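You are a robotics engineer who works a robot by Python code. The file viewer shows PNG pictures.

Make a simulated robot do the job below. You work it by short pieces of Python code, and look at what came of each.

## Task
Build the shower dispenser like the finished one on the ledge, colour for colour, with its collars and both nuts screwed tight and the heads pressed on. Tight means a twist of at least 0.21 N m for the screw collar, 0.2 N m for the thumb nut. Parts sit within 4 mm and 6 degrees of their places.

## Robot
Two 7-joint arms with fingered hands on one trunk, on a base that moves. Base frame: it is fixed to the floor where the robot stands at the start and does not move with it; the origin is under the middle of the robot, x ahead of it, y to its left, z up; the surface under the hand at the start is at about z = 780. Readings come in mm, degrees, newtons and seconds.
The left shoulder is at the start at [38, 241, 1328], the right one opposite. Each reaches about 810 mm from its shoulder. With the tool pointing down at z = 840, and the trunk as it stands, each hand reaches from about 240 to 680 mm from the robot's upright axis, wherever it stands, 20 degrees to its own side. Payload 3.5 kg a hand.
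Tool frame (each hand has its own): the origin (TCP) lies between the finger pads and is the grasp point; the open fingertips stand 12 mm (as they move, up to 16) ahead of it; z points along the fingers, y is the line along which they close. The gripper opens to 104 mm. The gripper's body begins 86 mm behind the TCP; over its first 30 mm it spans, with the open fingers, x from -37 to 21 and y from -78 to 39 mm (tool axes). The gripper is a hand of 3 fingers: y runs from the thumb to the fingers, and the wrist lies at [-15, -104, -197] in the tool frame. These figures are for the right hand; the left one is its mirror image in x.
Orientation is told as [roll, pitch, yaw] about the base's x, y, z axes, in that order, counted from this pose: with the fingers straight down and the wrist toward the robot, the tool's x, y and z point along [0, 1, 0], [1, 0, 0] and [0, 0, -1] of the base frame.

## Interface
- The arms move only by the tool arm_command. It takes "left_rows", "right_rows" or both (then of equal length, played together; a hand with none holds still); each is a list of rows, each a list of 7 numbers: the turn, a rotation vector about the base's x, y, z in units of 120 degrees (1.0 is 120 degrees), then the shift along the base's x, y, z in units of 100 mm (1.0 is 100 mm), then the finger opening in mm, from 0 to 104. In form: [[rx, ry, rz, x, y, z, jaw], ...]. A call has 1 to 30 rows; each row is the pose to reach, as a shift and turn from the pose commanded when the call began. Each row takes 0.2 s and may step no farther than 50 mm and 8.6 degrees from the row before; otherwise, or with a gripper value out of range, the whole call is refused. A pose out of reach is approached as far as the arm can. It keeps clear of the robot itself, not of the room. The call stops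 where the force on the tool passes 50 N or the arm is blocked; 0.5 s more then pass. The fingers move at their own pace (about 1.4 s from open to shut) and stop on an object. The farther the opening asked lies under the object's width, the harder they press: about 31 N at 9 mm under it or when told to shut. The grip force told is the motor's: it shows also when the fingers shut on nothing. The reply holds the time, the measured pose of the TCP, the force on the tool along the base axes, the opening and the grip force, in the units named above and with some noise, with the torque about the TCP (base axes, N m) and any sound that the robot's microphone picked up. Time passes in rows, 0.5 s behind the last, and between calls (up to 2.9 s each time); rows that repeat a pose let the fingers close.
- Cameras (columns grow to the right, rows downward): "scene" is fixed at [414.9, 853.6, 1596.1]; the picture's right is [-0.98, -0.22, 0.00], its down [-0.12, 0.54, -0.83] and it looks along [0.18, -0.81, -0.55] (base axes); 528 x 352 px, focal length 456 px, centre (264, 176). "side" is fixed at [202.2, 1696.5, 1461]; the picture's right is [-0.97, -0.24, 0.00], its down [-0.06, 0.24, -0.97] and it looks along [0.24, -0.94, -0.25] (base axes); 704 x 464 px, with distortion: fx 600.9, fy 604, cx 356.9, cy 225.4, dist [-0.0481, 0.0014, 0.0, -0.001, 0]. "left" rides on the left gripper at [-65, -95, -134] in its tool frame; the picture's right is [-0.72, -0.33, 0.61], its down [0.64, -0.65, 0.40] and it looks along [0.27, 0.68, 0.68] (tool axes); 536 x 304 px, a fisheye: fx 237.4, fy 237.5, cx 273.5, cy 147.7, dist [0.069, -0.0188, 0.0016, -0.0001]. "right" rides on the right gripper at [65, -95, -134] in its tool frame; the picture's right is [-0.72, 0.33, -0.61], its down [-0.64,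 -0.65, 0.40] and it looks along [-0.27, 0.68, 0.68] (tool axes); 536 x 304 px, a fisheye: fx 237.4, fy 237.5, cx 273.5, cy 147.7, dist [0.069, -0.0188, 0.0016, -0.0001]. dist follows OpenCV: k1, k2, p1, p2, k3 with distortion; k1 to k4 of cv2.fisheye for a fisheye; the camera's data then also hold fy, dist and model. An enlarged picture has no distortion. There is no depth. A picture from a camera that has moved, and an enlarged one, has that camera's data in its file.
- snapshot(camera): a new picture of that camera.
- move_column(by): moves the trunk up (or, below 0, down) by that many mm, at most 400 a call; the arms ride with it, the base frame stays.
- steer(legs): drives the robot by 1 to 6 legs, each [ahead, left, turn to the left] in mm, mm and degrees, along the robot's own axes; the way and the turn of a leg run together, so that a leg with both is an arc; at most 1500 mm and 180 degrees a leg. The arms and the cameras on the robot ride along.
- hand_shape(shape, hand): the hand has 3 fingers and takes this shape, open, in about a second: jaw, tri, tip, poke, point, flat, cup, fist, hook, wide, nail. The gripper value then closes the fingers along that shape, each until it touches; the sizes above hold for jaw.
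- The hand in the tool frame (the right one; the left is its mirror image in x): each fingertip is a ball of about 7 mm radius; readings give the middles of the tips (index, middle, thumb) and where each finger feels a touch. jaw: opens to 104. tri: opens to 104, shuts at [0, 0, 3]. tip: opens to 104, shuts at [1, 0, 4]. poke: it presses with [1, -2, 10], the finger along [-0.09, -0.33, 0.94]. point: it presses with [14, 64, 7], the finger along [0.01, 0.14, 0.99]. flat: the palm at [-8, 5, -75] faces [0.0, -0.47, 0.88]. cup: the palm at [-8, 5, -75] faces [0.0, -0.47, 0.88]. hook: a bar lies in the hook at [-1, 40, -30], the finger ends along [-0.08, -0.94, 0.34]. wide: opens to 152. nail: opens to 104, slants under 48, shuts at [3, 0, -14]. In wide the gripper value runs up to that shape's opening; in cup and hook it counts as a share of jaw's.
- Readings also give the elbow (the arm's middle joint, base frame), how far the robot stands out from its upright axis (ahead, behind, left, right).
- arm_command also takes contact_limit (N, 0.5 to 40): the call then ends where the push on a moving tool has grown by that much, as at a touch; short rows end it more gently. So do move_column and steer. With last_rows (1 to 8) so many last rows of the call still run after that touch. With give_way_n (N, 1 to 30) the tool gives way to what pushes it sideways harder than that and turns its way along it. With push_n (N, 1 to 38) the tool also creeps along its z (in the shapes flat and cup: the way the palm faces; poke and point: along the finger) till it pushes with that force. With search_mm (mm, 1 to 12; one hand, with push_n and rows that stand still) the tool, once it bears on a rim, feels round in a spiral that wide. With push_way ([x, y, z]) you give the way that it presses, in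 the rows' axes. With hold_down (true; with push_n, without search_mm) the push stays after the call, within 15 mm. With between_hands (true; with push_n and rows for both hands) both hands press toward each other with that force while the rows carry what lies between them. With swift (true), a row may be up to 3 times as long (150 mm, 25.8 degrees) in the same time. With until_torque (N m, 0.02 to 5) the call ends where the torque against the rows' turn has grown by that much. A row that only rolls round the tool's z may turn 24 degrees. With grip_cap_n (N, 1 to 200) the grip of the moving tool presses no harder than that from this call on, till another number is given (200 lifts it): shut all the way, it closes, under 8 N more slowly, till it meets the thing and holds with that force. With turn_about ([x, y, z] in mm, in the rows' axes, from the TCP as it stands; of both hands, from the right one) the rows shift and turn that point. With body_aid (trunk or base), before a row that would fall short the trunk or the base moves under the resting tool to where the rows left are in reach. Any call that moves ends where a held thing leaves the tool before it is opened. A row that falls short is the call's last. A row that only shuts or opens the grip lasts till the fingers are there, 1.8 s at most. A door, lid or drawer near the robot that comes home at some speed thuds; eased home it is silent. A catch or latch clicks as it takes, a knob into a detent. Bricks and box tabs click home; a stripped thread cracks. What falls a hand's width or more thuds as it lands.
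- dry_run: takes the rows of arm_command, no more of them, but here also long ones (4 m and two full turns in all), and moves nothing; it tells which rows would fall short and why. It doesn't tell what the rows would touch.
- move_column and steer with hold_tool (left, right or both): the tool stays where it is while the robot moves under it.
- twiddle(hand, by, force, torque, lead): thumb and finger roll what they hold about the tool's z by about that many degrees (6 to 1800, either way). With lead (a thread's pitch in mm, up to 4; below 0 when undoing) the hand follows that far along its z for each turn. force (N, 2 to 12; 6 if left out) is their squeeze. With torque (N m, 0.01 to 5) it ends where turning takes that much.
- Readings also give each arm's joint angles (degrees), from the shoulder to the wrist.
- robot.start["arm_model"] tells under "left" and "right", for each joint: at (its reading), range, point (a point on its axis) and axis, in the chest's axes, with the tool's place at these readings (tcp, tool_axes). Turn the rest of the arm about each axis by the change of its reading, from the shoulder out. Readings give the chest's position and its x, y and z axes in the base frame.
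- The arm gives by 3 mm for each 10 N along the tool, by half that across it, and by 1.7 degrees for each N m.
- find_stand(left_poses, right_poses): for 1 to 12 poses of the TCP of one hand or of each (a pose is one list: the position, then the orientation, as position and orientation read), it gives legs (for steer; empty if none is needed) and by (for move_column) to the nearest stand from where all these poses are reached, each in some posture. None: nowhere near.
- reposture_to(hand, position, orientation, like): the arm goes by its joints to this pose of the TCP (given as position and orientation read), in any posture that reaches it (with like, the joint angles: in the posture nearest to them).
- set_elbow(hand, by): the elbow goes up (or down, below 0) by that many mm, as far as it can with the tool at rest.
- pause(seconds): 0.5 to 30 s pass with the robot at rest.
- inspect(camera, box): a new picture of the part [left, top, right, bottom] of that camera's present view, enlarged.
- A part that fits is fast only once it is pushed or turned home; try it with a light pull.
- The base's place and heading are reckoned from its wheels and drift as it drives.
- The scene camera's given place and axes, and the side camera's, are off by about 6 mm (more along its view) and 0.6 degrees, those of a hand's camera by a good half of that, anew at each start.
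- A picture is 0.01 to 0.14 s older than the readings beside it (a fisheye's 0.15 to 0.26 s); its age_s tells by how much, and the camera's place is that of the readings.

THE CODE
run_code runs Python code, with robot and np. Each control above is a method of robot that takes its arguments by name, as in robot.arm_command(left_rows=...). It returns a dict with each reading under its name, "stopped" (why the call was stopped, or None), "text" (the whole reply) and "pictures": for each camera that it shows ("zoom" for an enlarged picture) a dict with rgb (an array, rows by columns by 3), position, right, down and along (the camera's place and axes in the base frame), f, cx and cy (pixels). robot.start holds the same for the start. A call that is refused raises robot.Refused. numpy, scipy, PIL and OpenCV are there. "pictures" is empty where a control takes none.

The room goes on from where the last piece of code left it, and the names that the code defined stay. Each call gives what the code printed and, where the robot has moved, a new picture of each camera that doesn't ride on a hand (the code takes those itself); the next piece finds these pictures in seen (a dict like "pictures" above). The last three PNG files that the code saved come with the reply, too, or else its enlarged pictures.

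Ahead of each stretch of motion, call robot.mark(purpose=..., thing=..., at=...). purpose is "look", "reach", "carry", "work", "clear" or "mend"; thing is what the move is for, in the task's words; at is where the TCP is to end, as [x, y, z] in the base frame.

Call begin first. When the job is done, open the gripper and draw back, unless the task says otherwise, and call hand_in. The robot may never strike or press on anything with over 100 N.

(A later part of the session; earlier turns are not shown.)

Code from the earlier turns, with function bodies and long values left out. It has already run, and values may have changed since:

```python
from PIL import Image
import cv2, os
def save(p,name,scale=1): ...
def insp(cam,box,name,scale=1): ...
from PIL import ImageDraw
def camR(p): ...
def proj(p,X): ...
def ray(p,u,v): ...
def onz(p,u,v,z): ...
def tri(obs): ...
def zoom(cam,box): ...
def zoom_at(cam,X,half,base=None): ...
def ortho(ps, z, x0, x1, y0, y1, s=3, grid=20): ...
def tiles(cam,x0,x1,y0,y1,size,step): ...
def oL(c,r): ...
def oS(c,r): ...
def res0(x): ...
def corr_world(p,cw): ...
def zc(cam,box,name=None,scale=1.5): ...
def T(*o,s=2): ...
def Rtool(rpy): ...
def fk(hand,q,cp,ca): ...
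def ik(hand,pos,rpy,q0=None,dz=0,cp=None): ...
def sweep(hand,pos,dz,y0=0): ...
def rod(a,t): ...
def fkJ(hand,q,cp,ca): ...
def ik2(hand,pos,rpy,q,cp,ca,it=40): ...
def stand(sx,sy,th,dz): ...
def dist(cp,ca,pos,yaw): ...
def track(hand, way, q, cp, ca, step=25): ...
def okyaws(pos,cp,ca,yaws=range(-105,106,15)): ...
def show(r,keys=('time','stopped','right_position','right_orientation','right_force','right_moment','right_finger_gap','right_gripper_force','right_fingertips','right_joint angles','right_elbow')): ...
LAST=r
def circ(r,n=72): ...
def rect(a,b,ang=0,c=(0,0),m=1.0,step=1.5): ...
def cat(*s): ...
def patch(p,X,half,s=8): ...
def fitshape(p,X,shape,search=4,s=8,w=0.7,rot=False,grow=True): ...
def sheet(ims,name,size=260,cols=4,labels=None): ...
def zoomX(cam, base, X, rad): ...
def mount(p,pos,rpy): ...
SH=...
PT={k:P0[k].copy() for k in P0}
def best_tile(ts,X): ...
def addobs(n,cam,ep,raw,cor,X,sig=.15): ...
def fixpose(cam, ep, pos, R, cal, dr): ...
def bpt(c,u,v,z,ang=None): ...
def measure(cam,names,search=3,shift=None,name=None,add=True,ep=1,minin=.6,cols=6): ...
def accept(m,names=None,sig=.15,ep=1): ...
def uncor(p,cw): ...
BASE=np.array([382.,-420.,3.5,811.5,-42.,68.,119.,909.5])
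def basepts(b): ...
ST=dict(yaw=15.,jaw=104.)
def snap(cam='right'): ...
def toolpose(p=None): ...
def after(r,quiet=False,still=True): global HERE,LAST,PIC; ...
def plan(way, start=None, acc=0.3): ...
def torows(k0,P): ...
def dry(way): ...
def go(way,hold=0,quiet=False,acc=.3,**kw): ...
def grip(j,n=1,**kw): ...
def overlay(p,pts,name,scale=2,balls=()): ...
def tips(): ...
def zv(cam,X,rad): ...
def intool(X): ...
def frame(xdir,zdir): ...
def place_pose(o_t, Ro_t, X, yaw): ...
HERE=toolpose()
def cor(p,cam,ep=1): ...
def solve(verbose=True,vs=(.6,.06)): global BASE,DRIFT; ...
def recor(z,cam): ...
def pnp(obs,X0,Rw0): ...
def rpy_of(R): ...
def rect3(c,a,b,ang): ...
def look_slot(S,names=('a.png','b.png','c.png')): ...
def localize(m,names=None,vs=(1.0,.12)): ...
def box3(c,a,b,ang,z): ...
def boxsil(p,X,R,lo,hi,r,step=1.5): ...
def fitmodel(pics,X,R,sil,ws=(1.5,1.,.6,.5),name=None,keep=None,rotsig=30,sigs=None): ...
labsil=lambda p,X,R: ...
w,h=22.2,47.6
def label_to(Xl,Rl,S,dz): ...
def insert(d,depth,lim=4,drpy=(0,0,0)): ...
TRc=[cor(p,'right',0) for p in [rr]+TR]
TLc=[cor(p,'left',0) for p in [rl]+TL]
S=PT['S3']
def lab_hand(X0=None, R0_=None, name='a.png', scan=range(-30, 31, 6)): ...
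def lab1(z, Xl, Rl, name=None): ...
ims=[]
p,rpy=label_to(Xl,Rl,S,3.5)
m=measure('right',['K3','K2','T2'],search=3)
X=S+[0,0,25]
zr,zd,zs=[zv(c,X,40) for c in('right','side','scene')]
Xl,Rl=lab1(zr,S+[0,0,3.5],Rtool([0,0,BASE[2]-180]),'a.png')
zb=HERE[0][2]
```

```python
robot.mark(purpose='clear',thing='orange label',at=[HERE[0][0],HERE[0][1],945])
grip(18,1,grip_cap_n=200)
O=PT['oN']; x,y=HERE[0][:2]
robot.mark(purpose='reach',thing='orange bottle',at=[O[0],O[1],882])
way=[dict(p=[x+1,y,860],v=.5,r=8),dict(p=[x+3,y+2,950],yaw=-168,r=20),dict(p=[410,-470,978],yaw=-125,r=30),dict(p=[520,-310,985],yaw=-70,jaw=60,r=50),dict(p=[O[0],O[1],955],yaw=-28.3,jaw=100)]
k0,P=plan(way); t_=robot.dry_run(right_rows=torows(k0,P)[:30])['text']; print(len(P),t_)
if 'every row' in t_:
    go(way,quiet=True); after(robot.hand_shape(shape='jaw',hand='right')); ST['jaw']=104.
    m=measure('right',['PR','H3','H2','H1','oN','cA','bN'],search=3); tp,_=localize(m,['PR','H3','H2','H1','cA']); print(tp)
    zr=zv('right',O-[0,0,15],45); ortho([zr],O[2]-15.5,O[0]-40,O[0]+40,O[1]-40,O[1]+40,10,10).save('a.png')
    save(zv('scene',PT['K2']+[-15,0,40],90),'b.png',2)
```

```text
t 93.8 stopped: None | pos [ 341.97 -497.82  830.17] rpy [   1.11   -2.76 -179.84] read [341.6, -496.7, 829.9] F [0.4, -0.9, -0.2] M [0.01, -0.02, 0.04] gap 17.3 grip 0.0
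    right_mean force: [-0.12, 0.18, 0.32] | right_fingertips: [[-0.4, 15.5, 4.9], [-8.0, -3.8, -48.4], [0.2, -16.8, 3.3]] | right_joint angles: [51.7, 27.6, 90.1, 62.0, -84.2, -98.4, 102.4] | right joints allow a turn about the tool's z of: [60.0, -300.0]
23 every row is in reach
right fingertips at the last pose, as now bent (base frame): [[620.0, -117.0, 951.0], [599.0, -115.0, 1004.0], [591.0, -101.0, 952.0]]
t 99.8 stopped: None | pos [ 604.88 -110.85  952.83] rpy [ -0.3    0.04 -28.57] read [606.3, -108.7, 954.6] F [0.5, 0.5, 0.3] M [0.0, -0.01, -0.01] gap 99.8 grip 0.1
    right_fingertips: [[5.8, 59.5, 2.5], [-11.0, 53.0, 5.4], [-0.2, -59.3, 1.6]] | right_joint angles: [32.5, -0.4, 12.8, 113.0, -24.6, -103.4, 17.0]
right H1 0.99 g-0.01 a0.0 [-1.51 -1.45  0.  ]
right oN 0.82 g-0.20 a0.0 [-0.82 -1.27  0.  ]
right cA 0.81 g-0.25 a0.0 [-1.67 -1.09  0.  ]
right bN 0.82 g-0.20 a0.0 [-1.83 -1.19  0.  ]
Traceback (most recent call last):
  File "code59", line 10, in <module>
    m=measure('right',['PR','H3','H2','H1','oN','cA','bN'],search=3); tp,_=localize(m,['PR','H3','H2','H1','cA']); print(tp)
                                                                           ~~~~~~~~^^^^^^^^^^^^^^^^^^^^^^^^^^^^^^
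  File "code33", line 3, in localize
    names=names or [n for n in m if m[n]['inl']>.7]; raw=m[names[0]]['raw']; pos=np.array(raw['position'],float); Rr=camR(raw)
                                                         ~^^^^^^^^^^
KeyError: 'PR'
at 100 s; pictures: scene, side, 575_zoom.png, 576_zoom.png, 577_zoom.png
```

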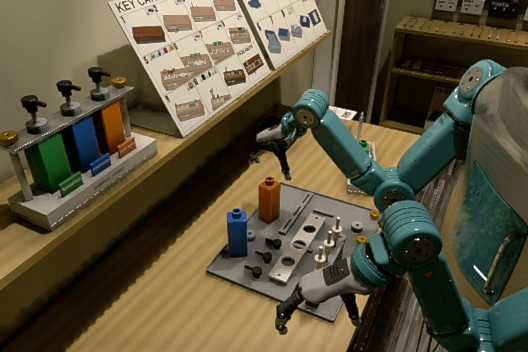

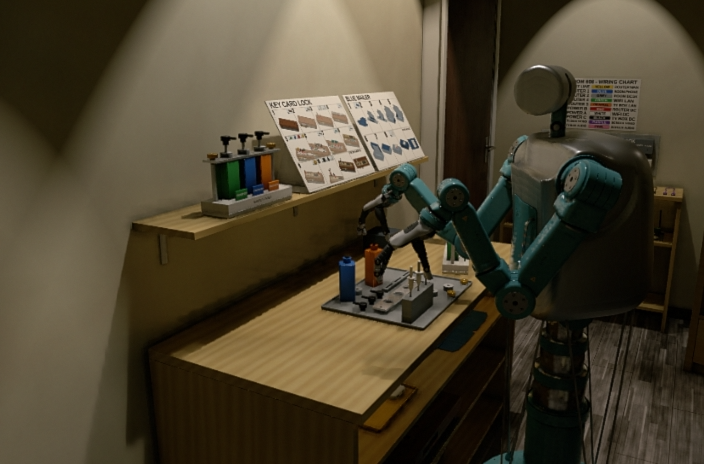

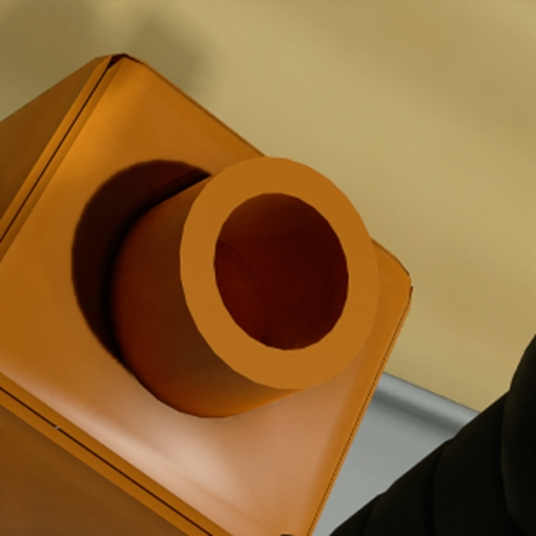

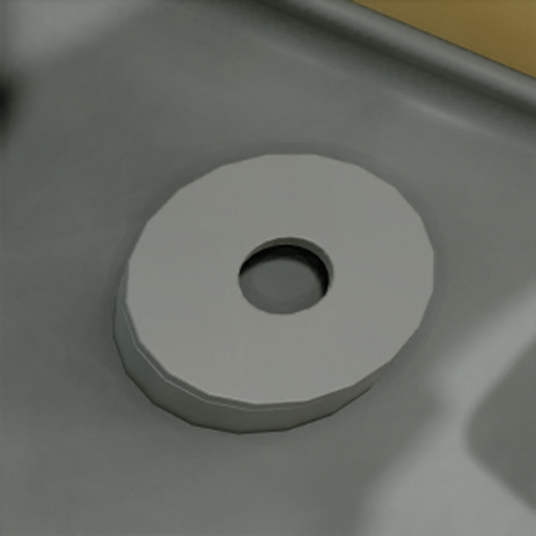

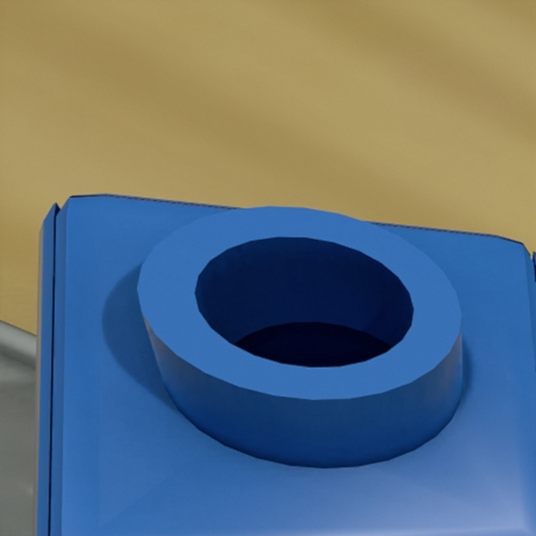

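```python
tp,_=localize(m,['H1','cA','bN']); print(tp,LAST['right_elbow'],LAST['chest position'])
m2=measure('right',['oN']); O=m2['oN']['X']; print(O)
zr=zv('right',O-[0,0,15],45); ortho([zr],O[2]-15.5,O[0]-40,O[0]+40,O[1]-40,O[1]+40,10,10).save('a.png')
def segd(P,a,b):
    t=np.clip((P-a)@(b-a)/((b-a)@(b-a)),0,1); return np.linalg.norm(P-a-t[:,None]*(b-a),axis=1).min()
def obstacles():
    return np.array([PT['T1']+[0,0,18],PT['T2']+[0,0,18]]+[PT['K'+i]+[0,0,TOPZ-813] for i in '123']+[np.r_[PT['f'+i][:2],941] for i in PUMPS])
TOPZ=925; PUMPS='123'
def armclear(q,cp=None,ca=None):
    cp=np.array(LAST['chest position']) if cp is None else cp; ca=np.array(LAST['chest axes']) if ca is None else ca
    pts=fkJ('right',q,cp,ca)[2]; ob=obstacles(); return min(segd(ob,pts[1],pts[3]),segd(ob,pts[3],pts[4]),segd(ob,pts[4],pts[5]))-55,pts[3]
def check(way):
    q=LAST['right_joint angles']; cp=np.array(LAST['chest position']); ca=np.array(LAST['chest axes']); o=[]
    k0,P=plan(way)
    for k in P:
        q,e,_=ik2('right',k[:3],k[3:6],q,cp,ca,20); c,el=armclear(q); o.append((c,el[2],e))
    o=np.array(o); rows=torows(k0,P); rows=rows if len(rows)<=30 else [rows[i] for i in np.linspace(0,len(rows)-1,30).round().astype(int)]
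    t_=robot.dry_run(right_rows=rows)['text'].split('\n')[0]; print(len(P),'rows; arm clearance %.0f, lowest elbow %.0f;'%(o[:,0].min(),o[:,1].min()),t_); return 'every row' in t_
K=PT['K3']
check([dict(p=[O[0],O[1],882],yaw=-28.3),dict(d=[0,0,55],r=20),dict(p=[470,-480,940],yaw=BASE[2],r=40),dict(p=[K[0],K[1],935]),dict(p=[K[0],K[1],888])])
print(armclear(LAST['right_joint angles']))
```

```text
true TCP minus told [1.2  1.   0.52] turn [ 0.07 -0.07 -0.06] res 0.0459083534210123
[ 606.08 -109.84  953.35] [301.3, -63.8, 964.3] [65.3, 127.1, 1223.6]
right oN 0.83 g-0.18 a0.0 [ 0.59 -0.55  0.  ]
[ 606.14 -112.28  917.36]
17 rows; arm clearance 49, lowest elbow 944; every row is in reach
(np.float64(72.37775047533535), array([299.71, -63.6 , 962.53]))
at 100 s; pictures: scene, side, a.png
```

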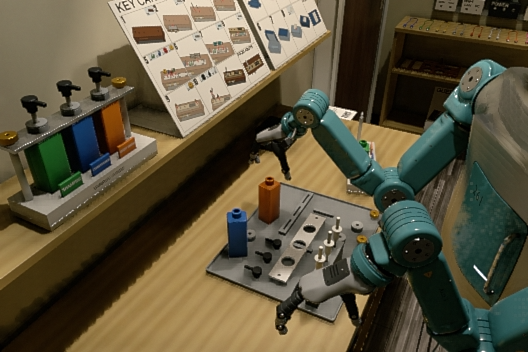

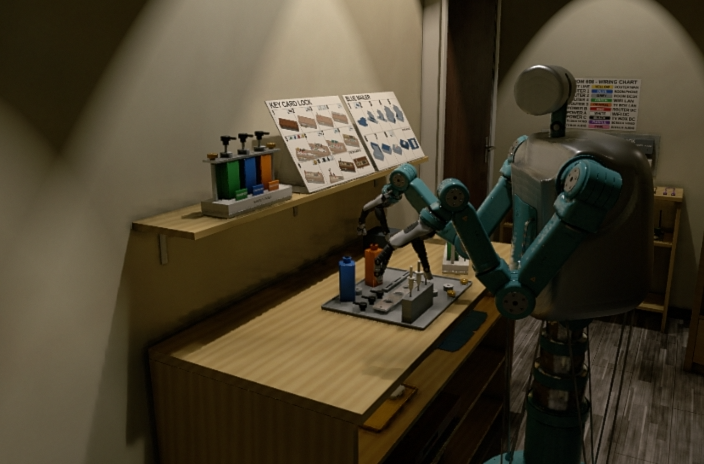

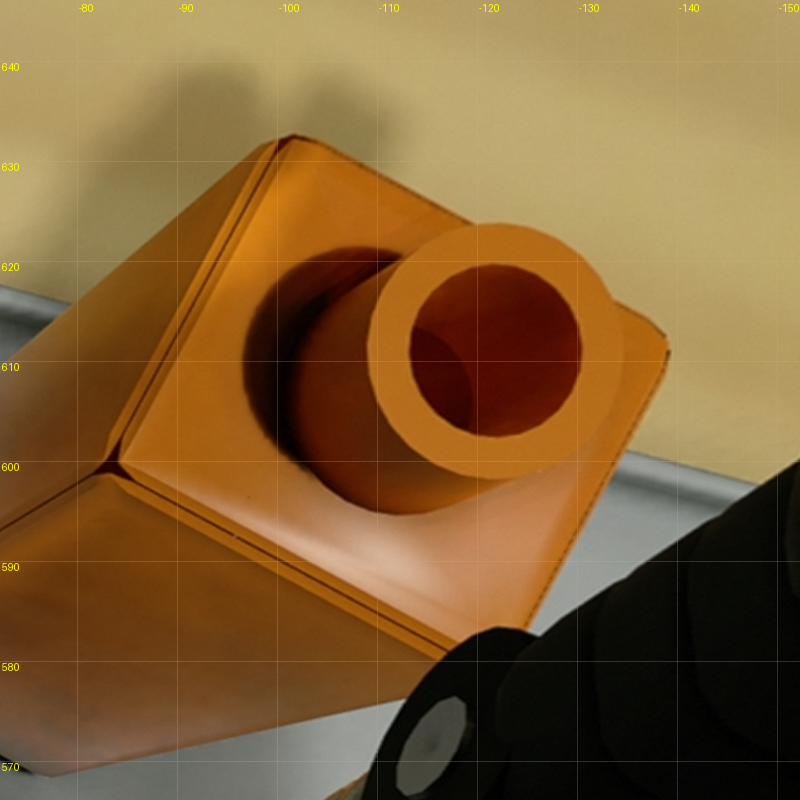

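```python
p=HERE[0]+(O-tp)
go([dict(p=[p[0],p[1],915],yaw=-28.6,jaw=72,v=.4,r=8),dict(p=[p[0],p[1],882],jaw=70,v=.35)],quiet=True)
grip(20,2); print('neck in tool',intool(O))
robot.mark(purpose='carry',thing='orange bottle',at=[K[0],K[1],888])
after(robot.move_column(by=60),still=False,quiet=True); print(HERE[:2],LAST['right_elbow'],LAST['chest position'])
way=[dict(p=[470,-478,942],yaw=BASE[2],v=.9,r=50),dict(p=[K[0],K[1],937],v=.5,r=15),dict(p=[K[0],K[1],921],v=.3)]
if check(way):
    go(way,hold=2); print(LAST['right_elbow'])
    SH['K3']=rect(44,50,BASE[2])
    m=measure('right',['K2','T1','K3','n2','cC'],search=3,name='c.png'); tp,_=localize(m,[n for n in m if m[n]['inl']>.45]); print(tp,K)
    zr=zv('right',K+[-15,0,15],50); overlay(zr,[box3(K,44,50,BASE[2],K[2])],'a.png',2)
    zs=zv('scene',K+[0,0,55],85); save(zs,'b.png',2)
```

```text
t 103.8 stopped: None | pos [ 604.27 -112.62  884.24] rpy [  0.28   0.   -28.66] read [605.2, -111.0, 884.5] F [0.3, 0.5, 0.0] M [0.02, -0.02, -0.03] gap 30.6 grip 30.9
    right_mean force: [-0.02, -0.04, 0.01] | right_fingertips: [[4.6, 22.3, 4.7], [-11.4, 23.0, 3.3], [1.3, -27.2, 2.8]] | right_touch: [[5.4, 20.5, 4.4], [-11.0, 19.4, 4.0], [-0.3, -23.4, 3.5]] | right_joint angles: [22.3, 11.8, 3.7, 108.5, -12.0, -95.4, 35.1] | right joints allow a turn about the tool's z of: [150.0, -220.0]
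neck in tool [  1.36   1.47 -33.11]
(array([ 605.85, -113.71,  942.  ]), array([  0.18,   0.04, -28.67])) [259.1, -94.9, 1005.6] [52.5, 122.4, 1284.0]
16 rows; arm clearance 93, lowest elbow 999; every row is in reach
t 109.1 stopped: None | pos [ 381.5  -488.61  920.99] rpy [0.23 0.2  3.4 ] read [381.3, -487.9, 922.0] F [0.4, 0.2, -1.0] M [0.0, 0.0, 0.01] gap 30.4 grip 31.2
    right_mean force: [0.33, 0.02, -0.51] | right_fingertips: [[4.6, 22.3, 4.7], [-11.4, 23.0, 3.3], [-0.5, -26.5, 2.8]] | right_touch: [[5.5, 19.4, 3.5], [-11.3, 18.7, 3.7], [-1.1, -23.2, 3.1]] | right_joint angles: [-19.5, 32.7, 71.3, 86.7, 61.5, -81.8, -46.1] | right joints allow a turn about the tool's z of: [230.0, -90.0]
[99.1, -306.4, 1062.7]
right K2 0.98 g-0.01 a0.2 [0.67 0.56 0.  ]
right T1 0.85 g-0.49 a0.0 [0.33 0.04 0.  ]
right K3 0.45 g0.09 a-0.2 [2.58 0.67 0.  ]
right cC 0.70 g-0.07 a0.0 [0.21 0.3  0.  ]
true TCP minus told [-1.31 -0.46  0.51] turn [-0.06  0.17 -0.22] res 1.0390593333705738
[ 380.19 -489.07  921.5 ] [ 381.87 -490.57  813.29]
at 109 s; pictures: scene, side, c.png, a.png, b.png
```

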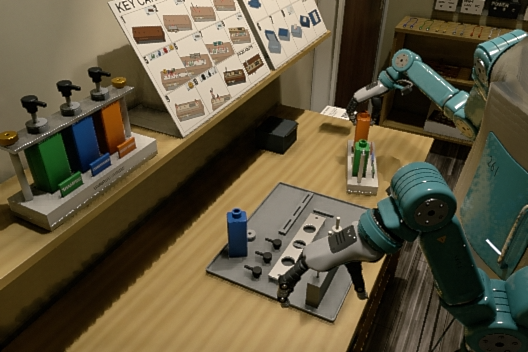

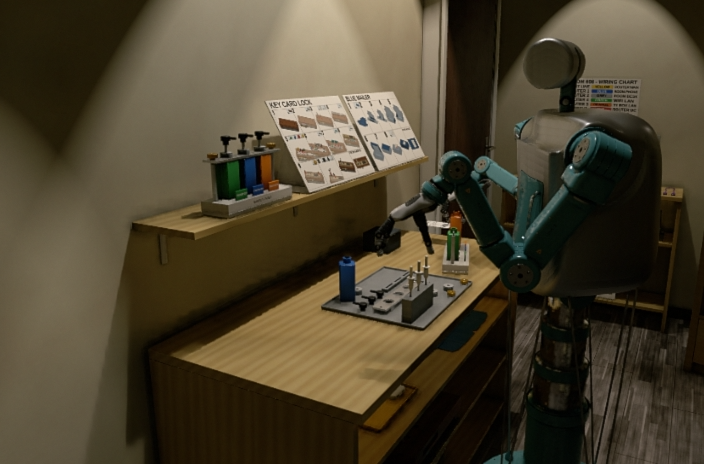

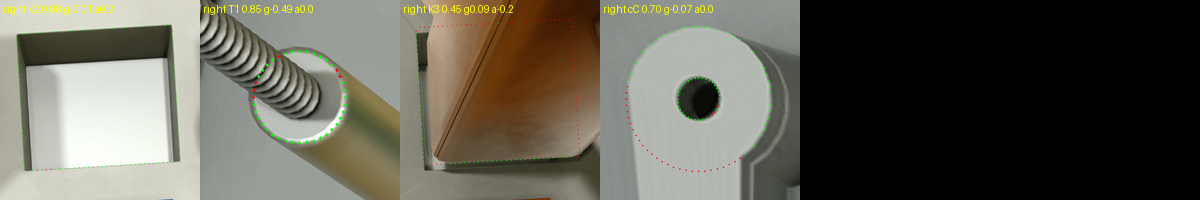

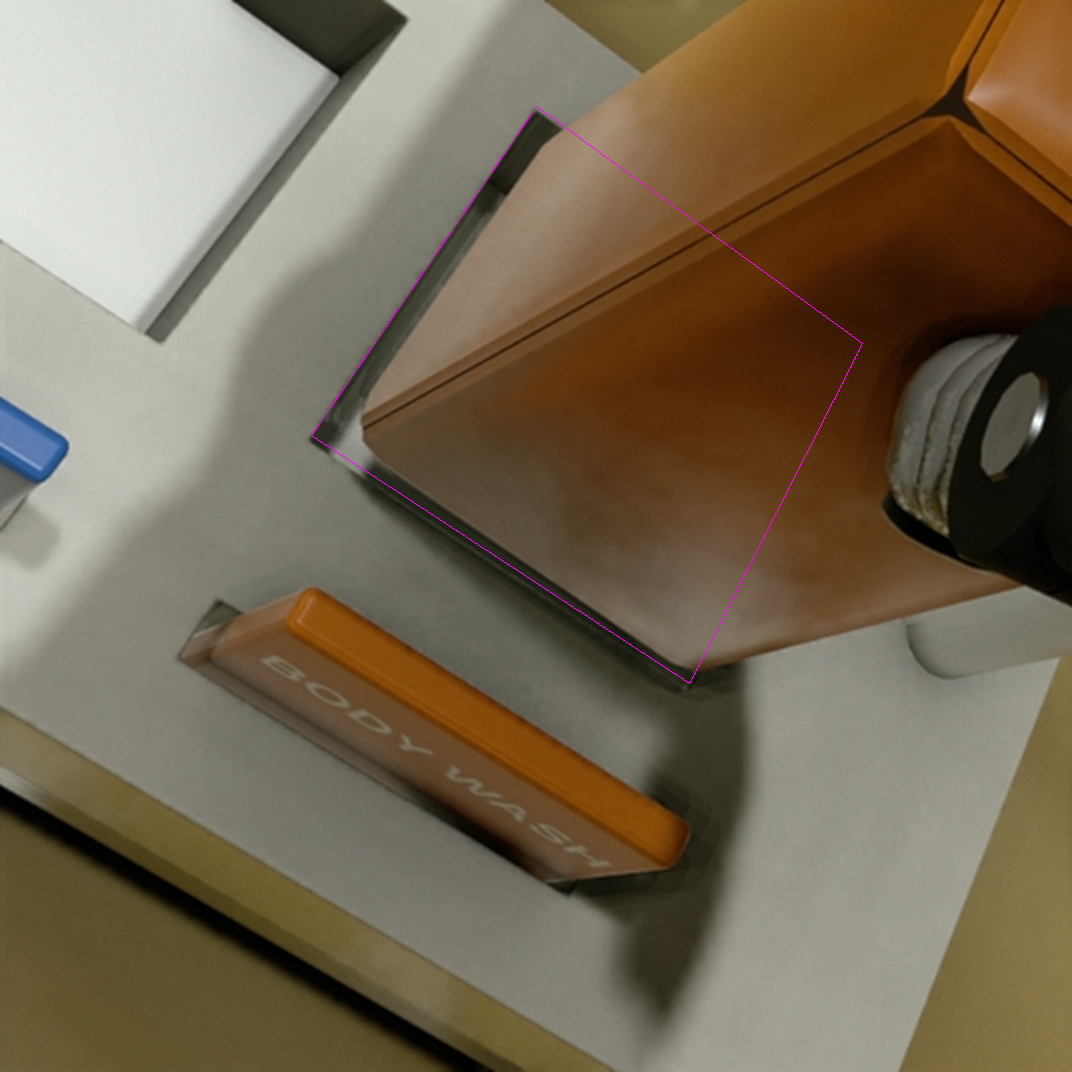

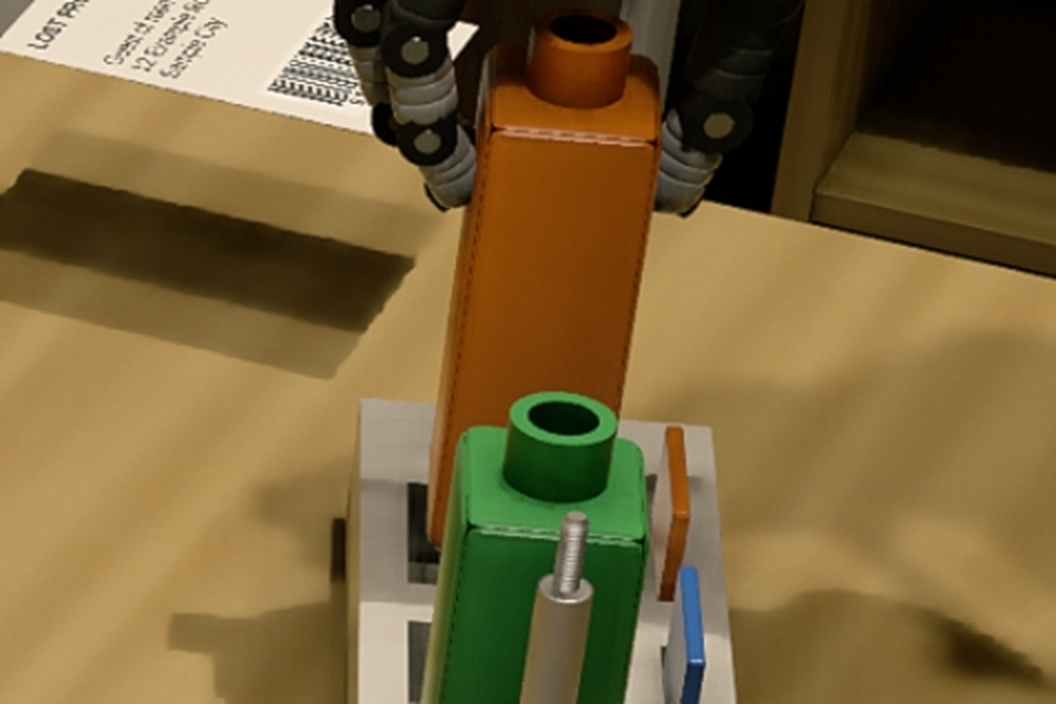

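```python
tp,Rt=localize(m,['K2','T1','cC']); print(tp)
zr=zv('right',K+[-5,0,50],62); zs=zv('scene',K+[0,0,65],80); zd=zv('side',K+[0,0,75],80)
for a,b,r_ in((47,41,3),(48,42,3),(47.5,41.5,3),(46,40,2)):
    bsil=lambda p,X,R: boxsil(p,X,R,[-b/2-(a-b)/2,-b/2,-120],[a/2,b/2,0],r_,2)
    Xb,Rb=fitmodel([zr,zs,zd],np.r_[tp[:2]+[-1.5,1],819.5],Rt,bsil,ws=(3,2,1.2,.8,.6),name='a.png' if a==48 else None); print(a,b,Xb-K,rpy_of(Rb))
```

```text
true TCP minus told [-0.88 -0.43  0.53] turn [-0.06  0.03 -0.1 ] res 0.049132092263946
[ 380.62 -489.04  921.52]
inliers [(126, 136), (123, 135), (61, 92)]
47 41 [-2.31 -0.03  5.96] [-0.4  -0.09  2.3 ]
inliers [(52, 91), (64, 120), (92, 126)]
48 42 [-2.51  2.39  6.32] [ 1.29 -0.16  2.11]
inliers [(95, 113), (117, 137), (105, 122)]
47.5 41.5 [-2.27 -0.34  5.98] [-0.45 -0.19  1.89]
inliers [(134, 138), (78, 101), (60, 83)]
46 40 [-2.96  0.42  6.37] [-0.58 -0.21  1.79]
at 109 s; pictures: a.png
```

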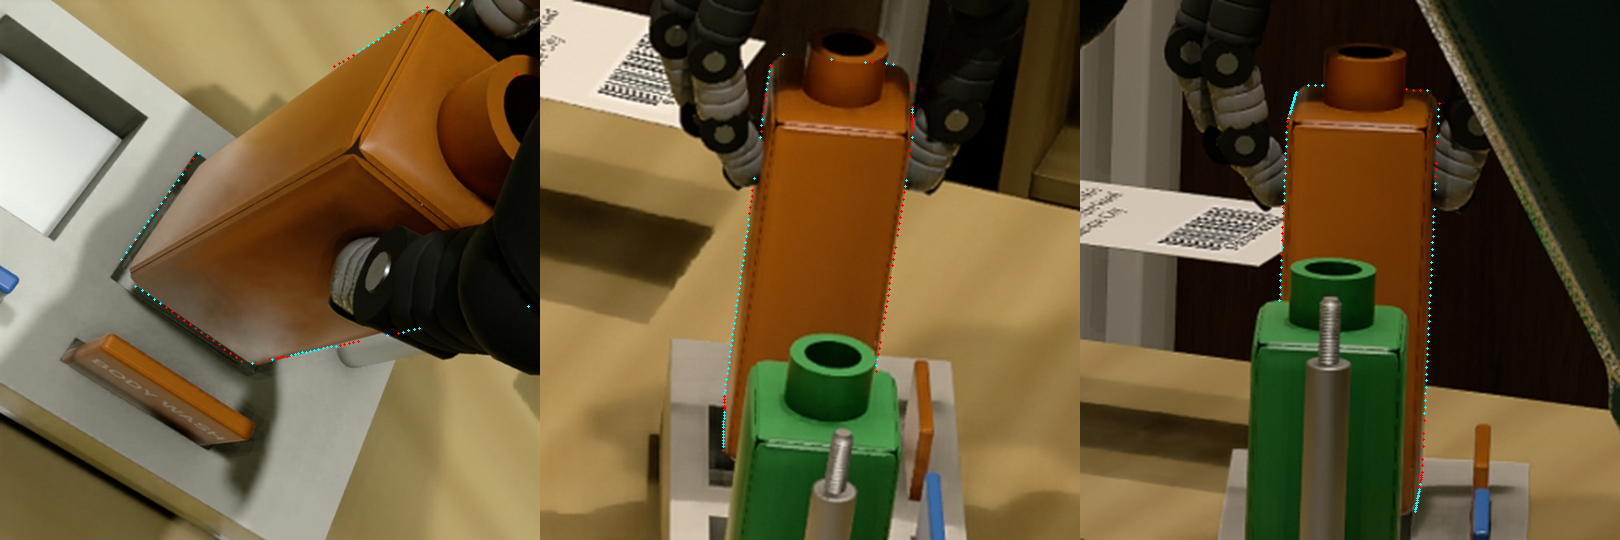

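```python
bsil=lambda p,X,R: boxsil(p,X,R,[-23.6,-20.6,-120],[23.6,20.6,0],3,2)
zb=HERE[0][2]; p=HERE[0]+[2.3,.1,0]
go([dict(p=p+[0,0,-2.5],rpy=HERE[1]+[.3,0,1.2],v=.05),dict(p=p+[0,0,-34],v=.11)],contact_limit=6); print('went down',zb-HERE[0][2])
save(zv('scene',K+[0,0,55],85),'b.png',2)
B=PT['bN']; x,y=HERE[0][:2]
way=[dict(d=[0,0,75],v=.6,r=20),dict(p=[500,-330,985],yaw=-20,r=60),dict(p=[B[0],B[1],975],yaw=-70.8,r=25),dict(p=[B[0],B[1],882])]
check(way)
```

```text
t 111.5 stopped: None | pos [ 384.36 -488.43  891.61] rpy [0.14 0.01 4.6 ] read [384.4, -488.9, 892.1] F [0.4, -0.8, 5.1] M [-0.01, 0.03, 0.01] gap 29.7 grip 30.9
    right_fingertips: [[3.9, 23.3, 4.0], [-12.1, 22.5, 4.6], [-0.2, -27.1, 2.6]] | right_touch: [[5.5, 19.1, 3.6], [-10.7, 18.9, 4.7], [-0.1, -22.8, 3.3]] | right_joint angles: [-17.1, 31.7, 69.4, 81.7, 60.5, -78.9, -51.5] | right joints allow a turn about the tool's z of: [210.0, -70.0]
went down 29.374959841833288
20 rows; arm clearance 87, lowest elbow 1016; every row is in reach
at 111 s; pictures: scene, side, b.png
```

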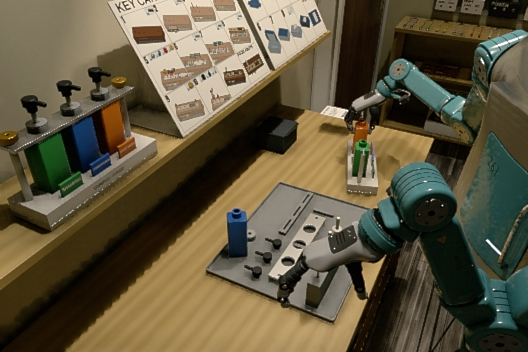

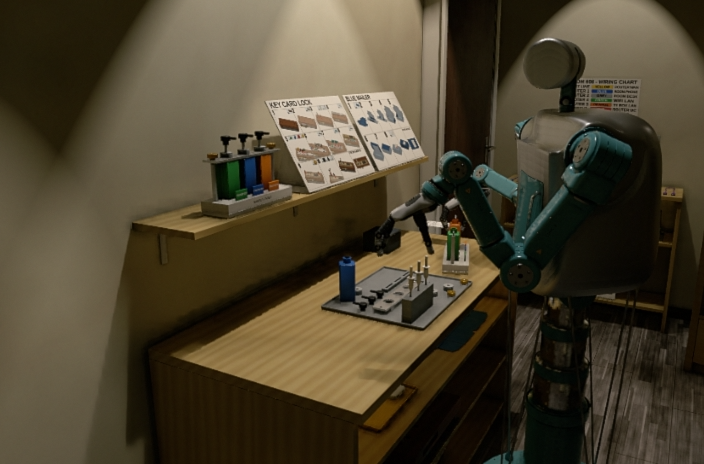

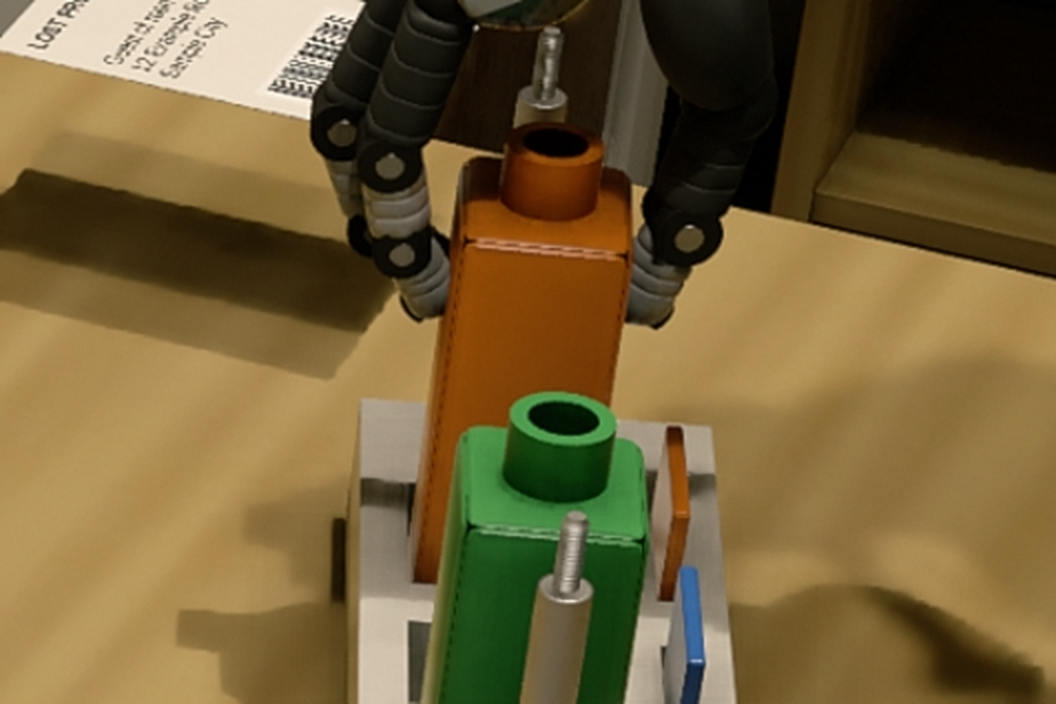

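```python
robot.mark(purpose='clear',thing='orange bottle',at=[x,y,960])
grip(64,1)
robot.mark(purpose='reach',thing='blue bottle',at=[B[0],B[1],882])
way=[dict(d=[0,0,75],v=.6,r=20),dict(p=[500,-330,980],yaw=-20,jaw=70,r=60),dict(p=[B[0],B[1],975],yaw=-70.8,r=30),dict(p=[B[0],B[1],940],v=.6)]
go(way,hold=1); print(LAST['right_elbow'],armclear(LAST['right_joint angles']))
m=measure('right',['bN'],search=4); Bm=m['bN']['X']
zr=zv('right',Bm-[0,0,15],45); ortho([zr],Bm[2]-15.5,Bm[0]-40,Bm[0]+40,Bm[1]-40,Bm[1]+40,10,10).save('a.png')
```

```text
t 113.4 stopped: None | pos [ 383.65 -490.23  890.41] rpy [0.16 0.21 4.64] read [384.3, -488.8, 892.0] F [-0.4, 0.2, -0.3] M [-0.03, -0.01, 0.0] gap 64.4 grip 0.0
    right_mean force: [0.27, 0.06, 0.34] | right_fingertips: [[6.5, 39.2, 4.3], [-11.8, 38.6, 4.0], [0.1, -41.4, 2.8]] | right_joint angles: [-17.1, 31.7, 69.3, 81.8, 60.5, -79.0, -51.3] | right joints allow a turn about the tool's z of: [210.0, -70.0]
t 117.6 stopped: None | pos [657.59  38.65 938.8 ] rpy [  0.23  -0.28 -70.41] read [657.0, 38.6, 937.7] F [0.3, 0.2, -1.0] M [-0.02, -0.03, -0.01] gap 69.9 grip 0.0
    right_fingertips: [[6.0, 41.9, 4.5], [-11.5, 41.2, 3.0], [0.0, -42.3, 3.0]] | right_joint angles: [55.1, -3.9, -19.0, 50.3, -25.3, -105.5, 94.1] | right joints allow a turn about the tool's z of: [10.0, -170.0]
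[366.1, -9.7, 1115.5] (np.float64(109.80370093163882), array([ 366.35,  -11.41, 1115.17]))
right bN 0.98 g-0.29 a0.0 [0.79 3.11 0.  ]
at 118 s; pictures: scene, side, a.png
```

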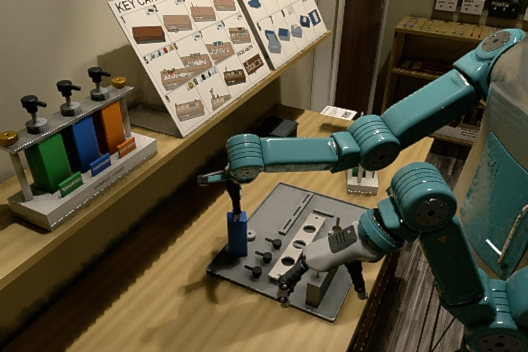

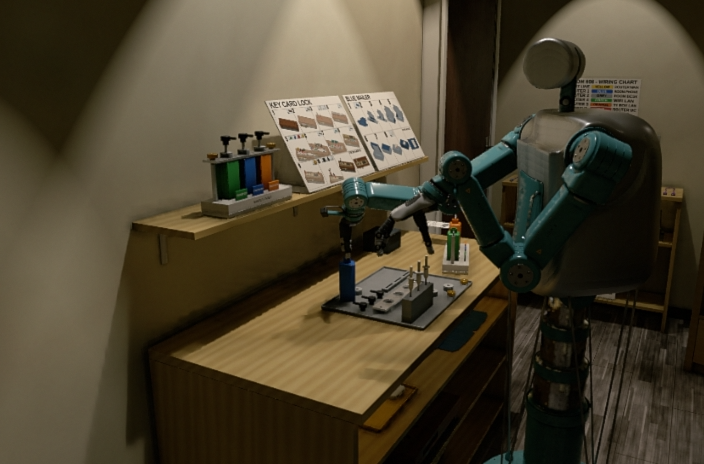

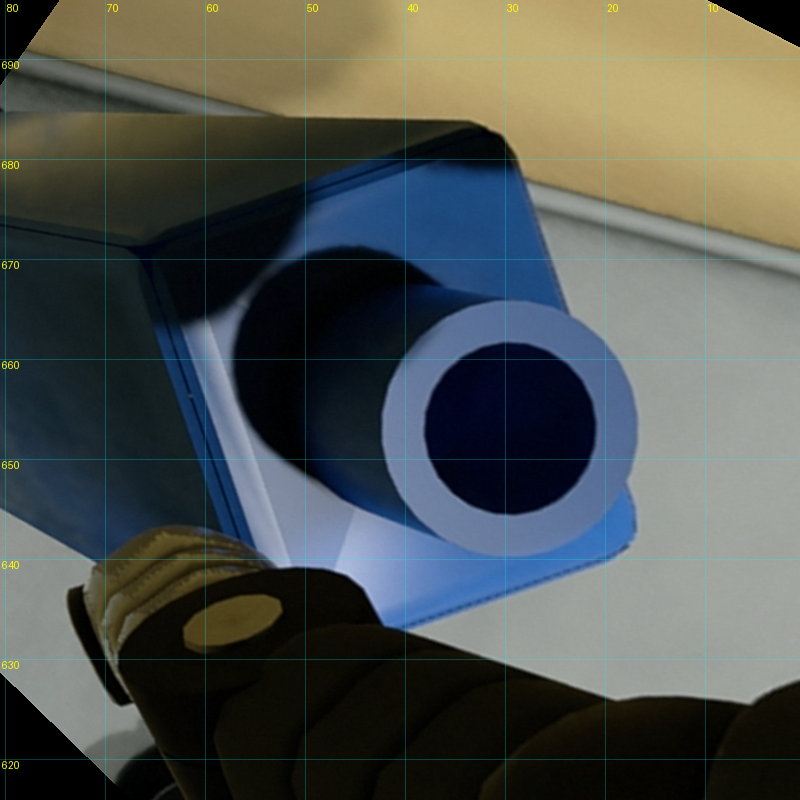

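```python
p=np.array([Bm[0],Bm[1]-.7,884.]); K=PT['K2']
go([dict(p=[p[0],p[1],912],yaw=-70.6,v=.4,r=8),dict(p=p,v=.35)],quiet=True)
grip(20,2); nt=intool(Bm); print('neck in tool',nt)
robot.mark(purpose='carry',thing='blue bottle',at=[K[0],K[1],890])
way=[dict(d=[0,0,55],v=.45,r=20),dict(p=[590,-170,950],yaw=-30,r=60),dict(p=[490,-416,945],yaw=BASE[2],r=45),dict(p=[K[0]+1,K[1],938],v=.5,r=15),dict(p=[K[0]+1,K[1],922],v=.3)]
if check(way):
    go(way,hold=2); print(LAST['right_elbow'])
    m=measure('right',['T1','n2','cC','cB','PR','n1','H3'],search=3,name='c.png'); tp,Rt=localize(m); print(tp,K)
    zr=zv('right',K+[-5,0,50],62); zs=zv('scene',K+[0,0,65],80); zd=zv('side',K+[0,0,75],80)
    Xb,Rb=fitmodel([zr,zs,zd],np.r_[tp[:2]+[-1,0],tp[2]-101.5],Rt,bsil,ws=(3,2,1.2,.8,.6),name='a.png'); print(Xb-K,rpy_of(Rb))
    zr=zv('right',K+[-15,0,15],50); overlay(zr,[box3(K,44,50,BASE[2],K[2])],'b.png',2)
```

```text
t 120.6 stopped: None | pos [654.15  39.67 883.92] rpy [  0.1   -0.08 -70.86] read [653.5, 40.9, 884.0] F [0.2, -0.1, -0.1] M [-0.01, -0.02, -0.02] gap 31.8 grip 30.7
    right_mean force: [-0.23, -0.05, 0.12] | right_fingertips: [[5.1, 25.8, 4.4], [-10.8, 23.9, 4.5], [-0.2, -26.5, 3.1]] | right_touch: [[5.1, 20.7, 3.2], [-9.9, 20.0, 3.8], [-0.4, -22.5, 2.8]] | right_joint angles: [56.4, -1.4, -31.3, 39.7, -12.4, -98.1, 104.4] | right joints allow a turn about the tool's z of: [10.0, -160.0]
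neck in tool [  2.03  -0.2  -33.39]
20 rows; arm clearance 101, lowest elbow 1064; every row is in reach
t 125.0 stopped: None | pos [ 378.72 -424.45  921.98] rpy [-0.06  0.18  3.29] read [379.3, -422.2, 922.6] F [-1.0, 0.2, 0.0] M [0.0, -0.03, 0.01] gap 31.1 grip 30.8
    right_mean force: [-0.06, -0.1, -0.17] | right_fingertips: [[4.7, 23.4, 4.8], [-9.6, 23.6, 3.7], [-0.7, -26.4, 3.3]] | right_touch: [[5.2, 20.6, 4.3], [-11.0, 20.1, 4.2], [-1.2, -22.3, 3.0]] | right_joint angles: [-48.5, 36.0, 58.4, 104.1, 74.0, -56.4, -24.3] | right joints allow a turn about the tool's z of: [110.0, -160.0]
[18.1, -338.2, 1128.9]
right T1 0.75 g-0.35 a0.0 [ 0.98 -1.38  0.  ]
right n2 0.85 g0.15 a0.0 [ 0.7  -1.37  0.  ]
right cC 0.96 g-0.10 a0.0 [ 0.66 -1.14  0.  ]
right cB 0.94 g-0.11 a0.0 [ 0.57 -1.13  0.  ]
right PR 1.00 g0.01 a0.0 [ 0.89 -0.89  0.  ]
right n1 0.54 g-0.18 a0.0 [ 1.03 -1.26  0.  ]
right H3 0.94 g0.13 a0.0 [ 0.89 -0.57  0.  ]
true TCP minus told [-0.92  1.46 -0.39] turn [ 0.01  0.07 -0.1 ] res 0.10309368639244099
[ 377.8  -422.98  921.58] [ 377.92 -422.73  813.29]
inliers [(116, 123), (92, 111), (103, 114)]
[ 0.03 -0.57  5.2 ] [ 0.   -0.13  1.99]
at 125 s; pictures: scene, side, c.png, a.png, b.png
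```

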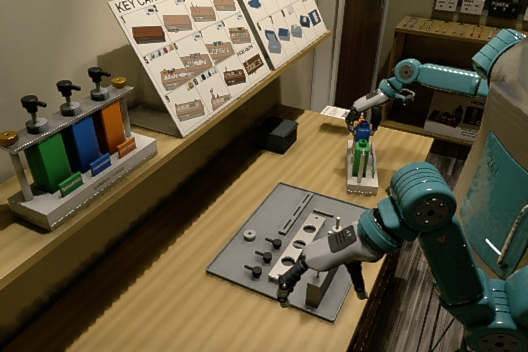

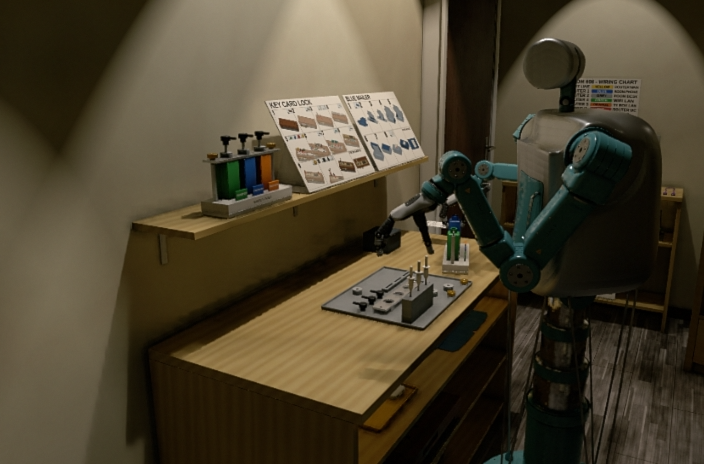

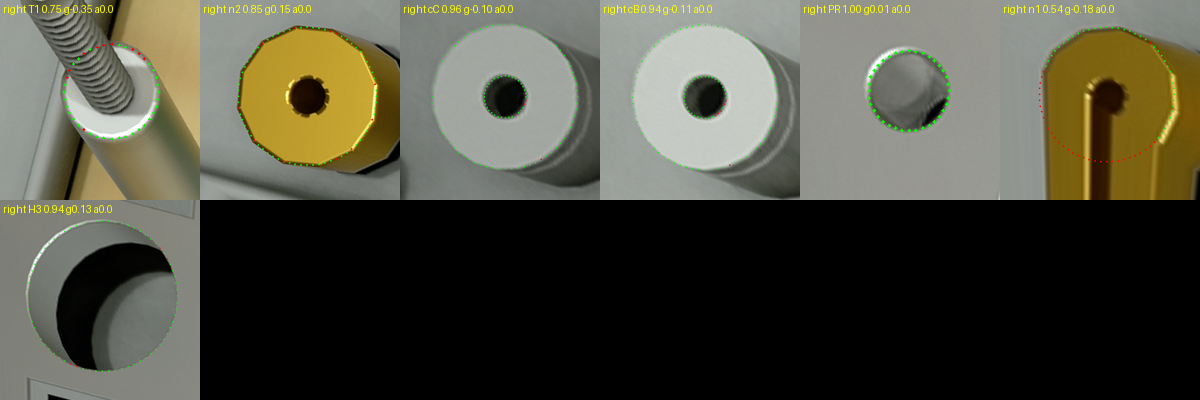

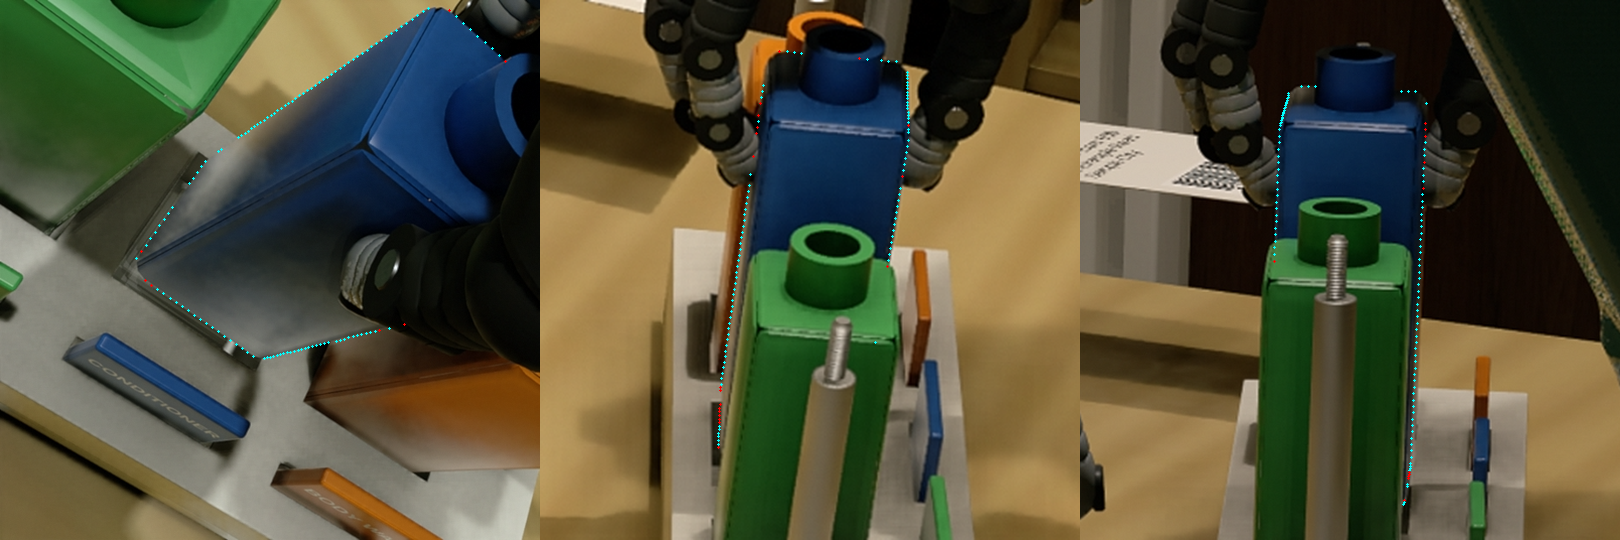

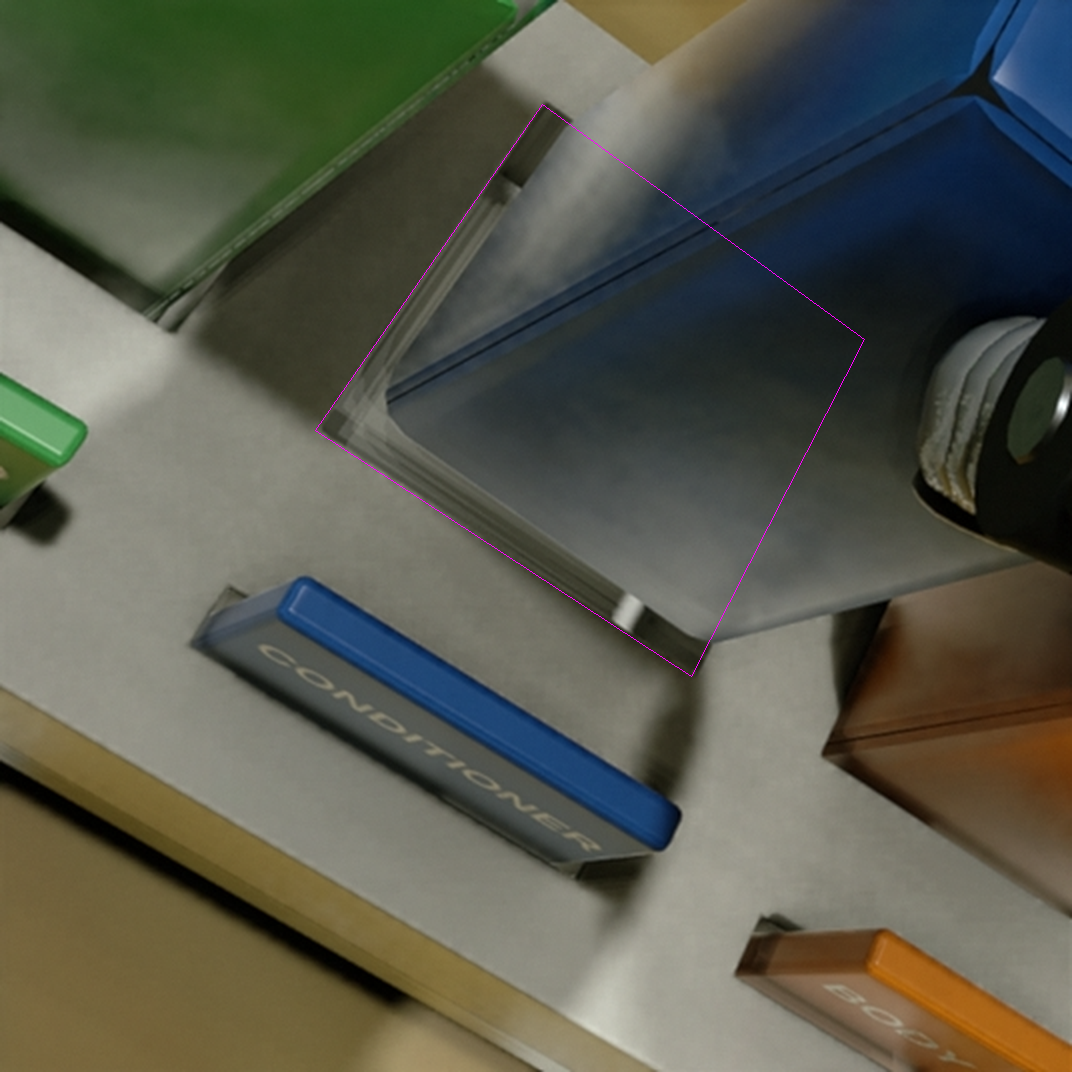

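```python
zb=HERE[0][2]; p=HERE[0]+[0,.5,0]
go([dict(p=p+[0,0,-2.5],rpy=HERE[1]+[0,0,1.2],v=.05),dict(p=p+[0,0,-34],v=.11)],contact_limit=6); print('went down',zb-HERE[0][2])
def orthoR(ps,c,ang,z,hx,hy,s=7,grid=10):
    # top view in a turned frame: up = +u (across), left = +v (along)
    us=hx-(np.arange(int(2*hx*s))+.5)/s; vs=hy-(np.arange(int(2*hy*s))+.5)/s; V,U=np.meshgrid(vs,us); a=np.radians(ang)
    P=np.stack([c[0]+U*np.cos(a)-V*np.sin(a),c[1]+U*np.sin(a)+V*np.cos(a),np.full_like(U,z)],-1); out=np.zeros(U.shape+(3,),np.uint8)
    for p in ps:
        uv=proj(p,P).astype(np.float32)-.5; H,W=p['rgb'].shape[:2]; mk=(uv[...,0]>=0)&(uv[...,0]<W-1)&(uv[...,1]>=0)&(uv[...,1]<H-1)
        out[mk]=cv2.remap(np.asarray(p['rgb']).astype(np.uint8),uv[...,0],uv[...,1],cv2.INTER_CUBIC)[mk]
    I=Image.fromarray(out); d=ImageDraw.Draw(I,'RGBA')
    for u in range(-int(hx//grid)*grid,int(hx)+1,grid): d.line([(0,(hx-u)*s),(I.width,(hx-u)*s)],fill=(0,255,255,60)); d.text((2,(hx-u)*s),str(u),fill=(255,255,0))
    for v in range(-int(hy//grid)*grid,int(hy)+1,grid): d.line([((hy-v)*s,0),((hy-v)*s,I.height)],fill=(0,255,255,60)); d.text(((hy-v)*s+2,2),str(v),fill=(255,255,0))
    return np.array(I)
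PA=np.degrees(np.arctan2(-(PT['PL']-PT['PR'])[0],(PT['PL']-PT['PR'])[1])); print(PA,PT['H2'])
Image.fromarray(np.hstack([orthoR(t,PT['H2'],PA,792.3,75,50) for t in(TLc,TRc)])).save('a.png')
```

```text
t 127.9 stopped: stopped in row 10 (right hand): the force on the tool changed by as much as was asked; the commanded pose now lies on the row's line, as far along as the tool got | pos [ 379.47 -422.63  889.98] rpy [-0.05  0.31  4.51] read [380.0, -422.0, 891.3] F [0.0, 0.2, 0.5] M [0.02, 0.0, -0.02] gap 31.1 grip 31.3
    right_fingertips: [[4.7, 23.4, 4.8], [-9.6, 23.6, 3.7], [-0.7, -26.4, 3.3]] | right_touch: [[4.4, 20.4, 4.2], [-9.8, 19.6, 3.8], [-1.4, -22.0, 3.4]] | right_joint angles: [-45.9, 35.5, 54.0, 100.1, 74.0, -53.4, -28.7] | right joints allow a turn about the tool's z of: [260.0, -160.0] | stopped in row 10 (right hand): the force on the tool changed by as much as was asked; the commanded pose now lies on the row's line, as far along as the tool got
went down 31.9948268079703
-14.866074873626546 [506.21 -11.03 798.34]
at 128 s; pictures: scene, side, a.png
```

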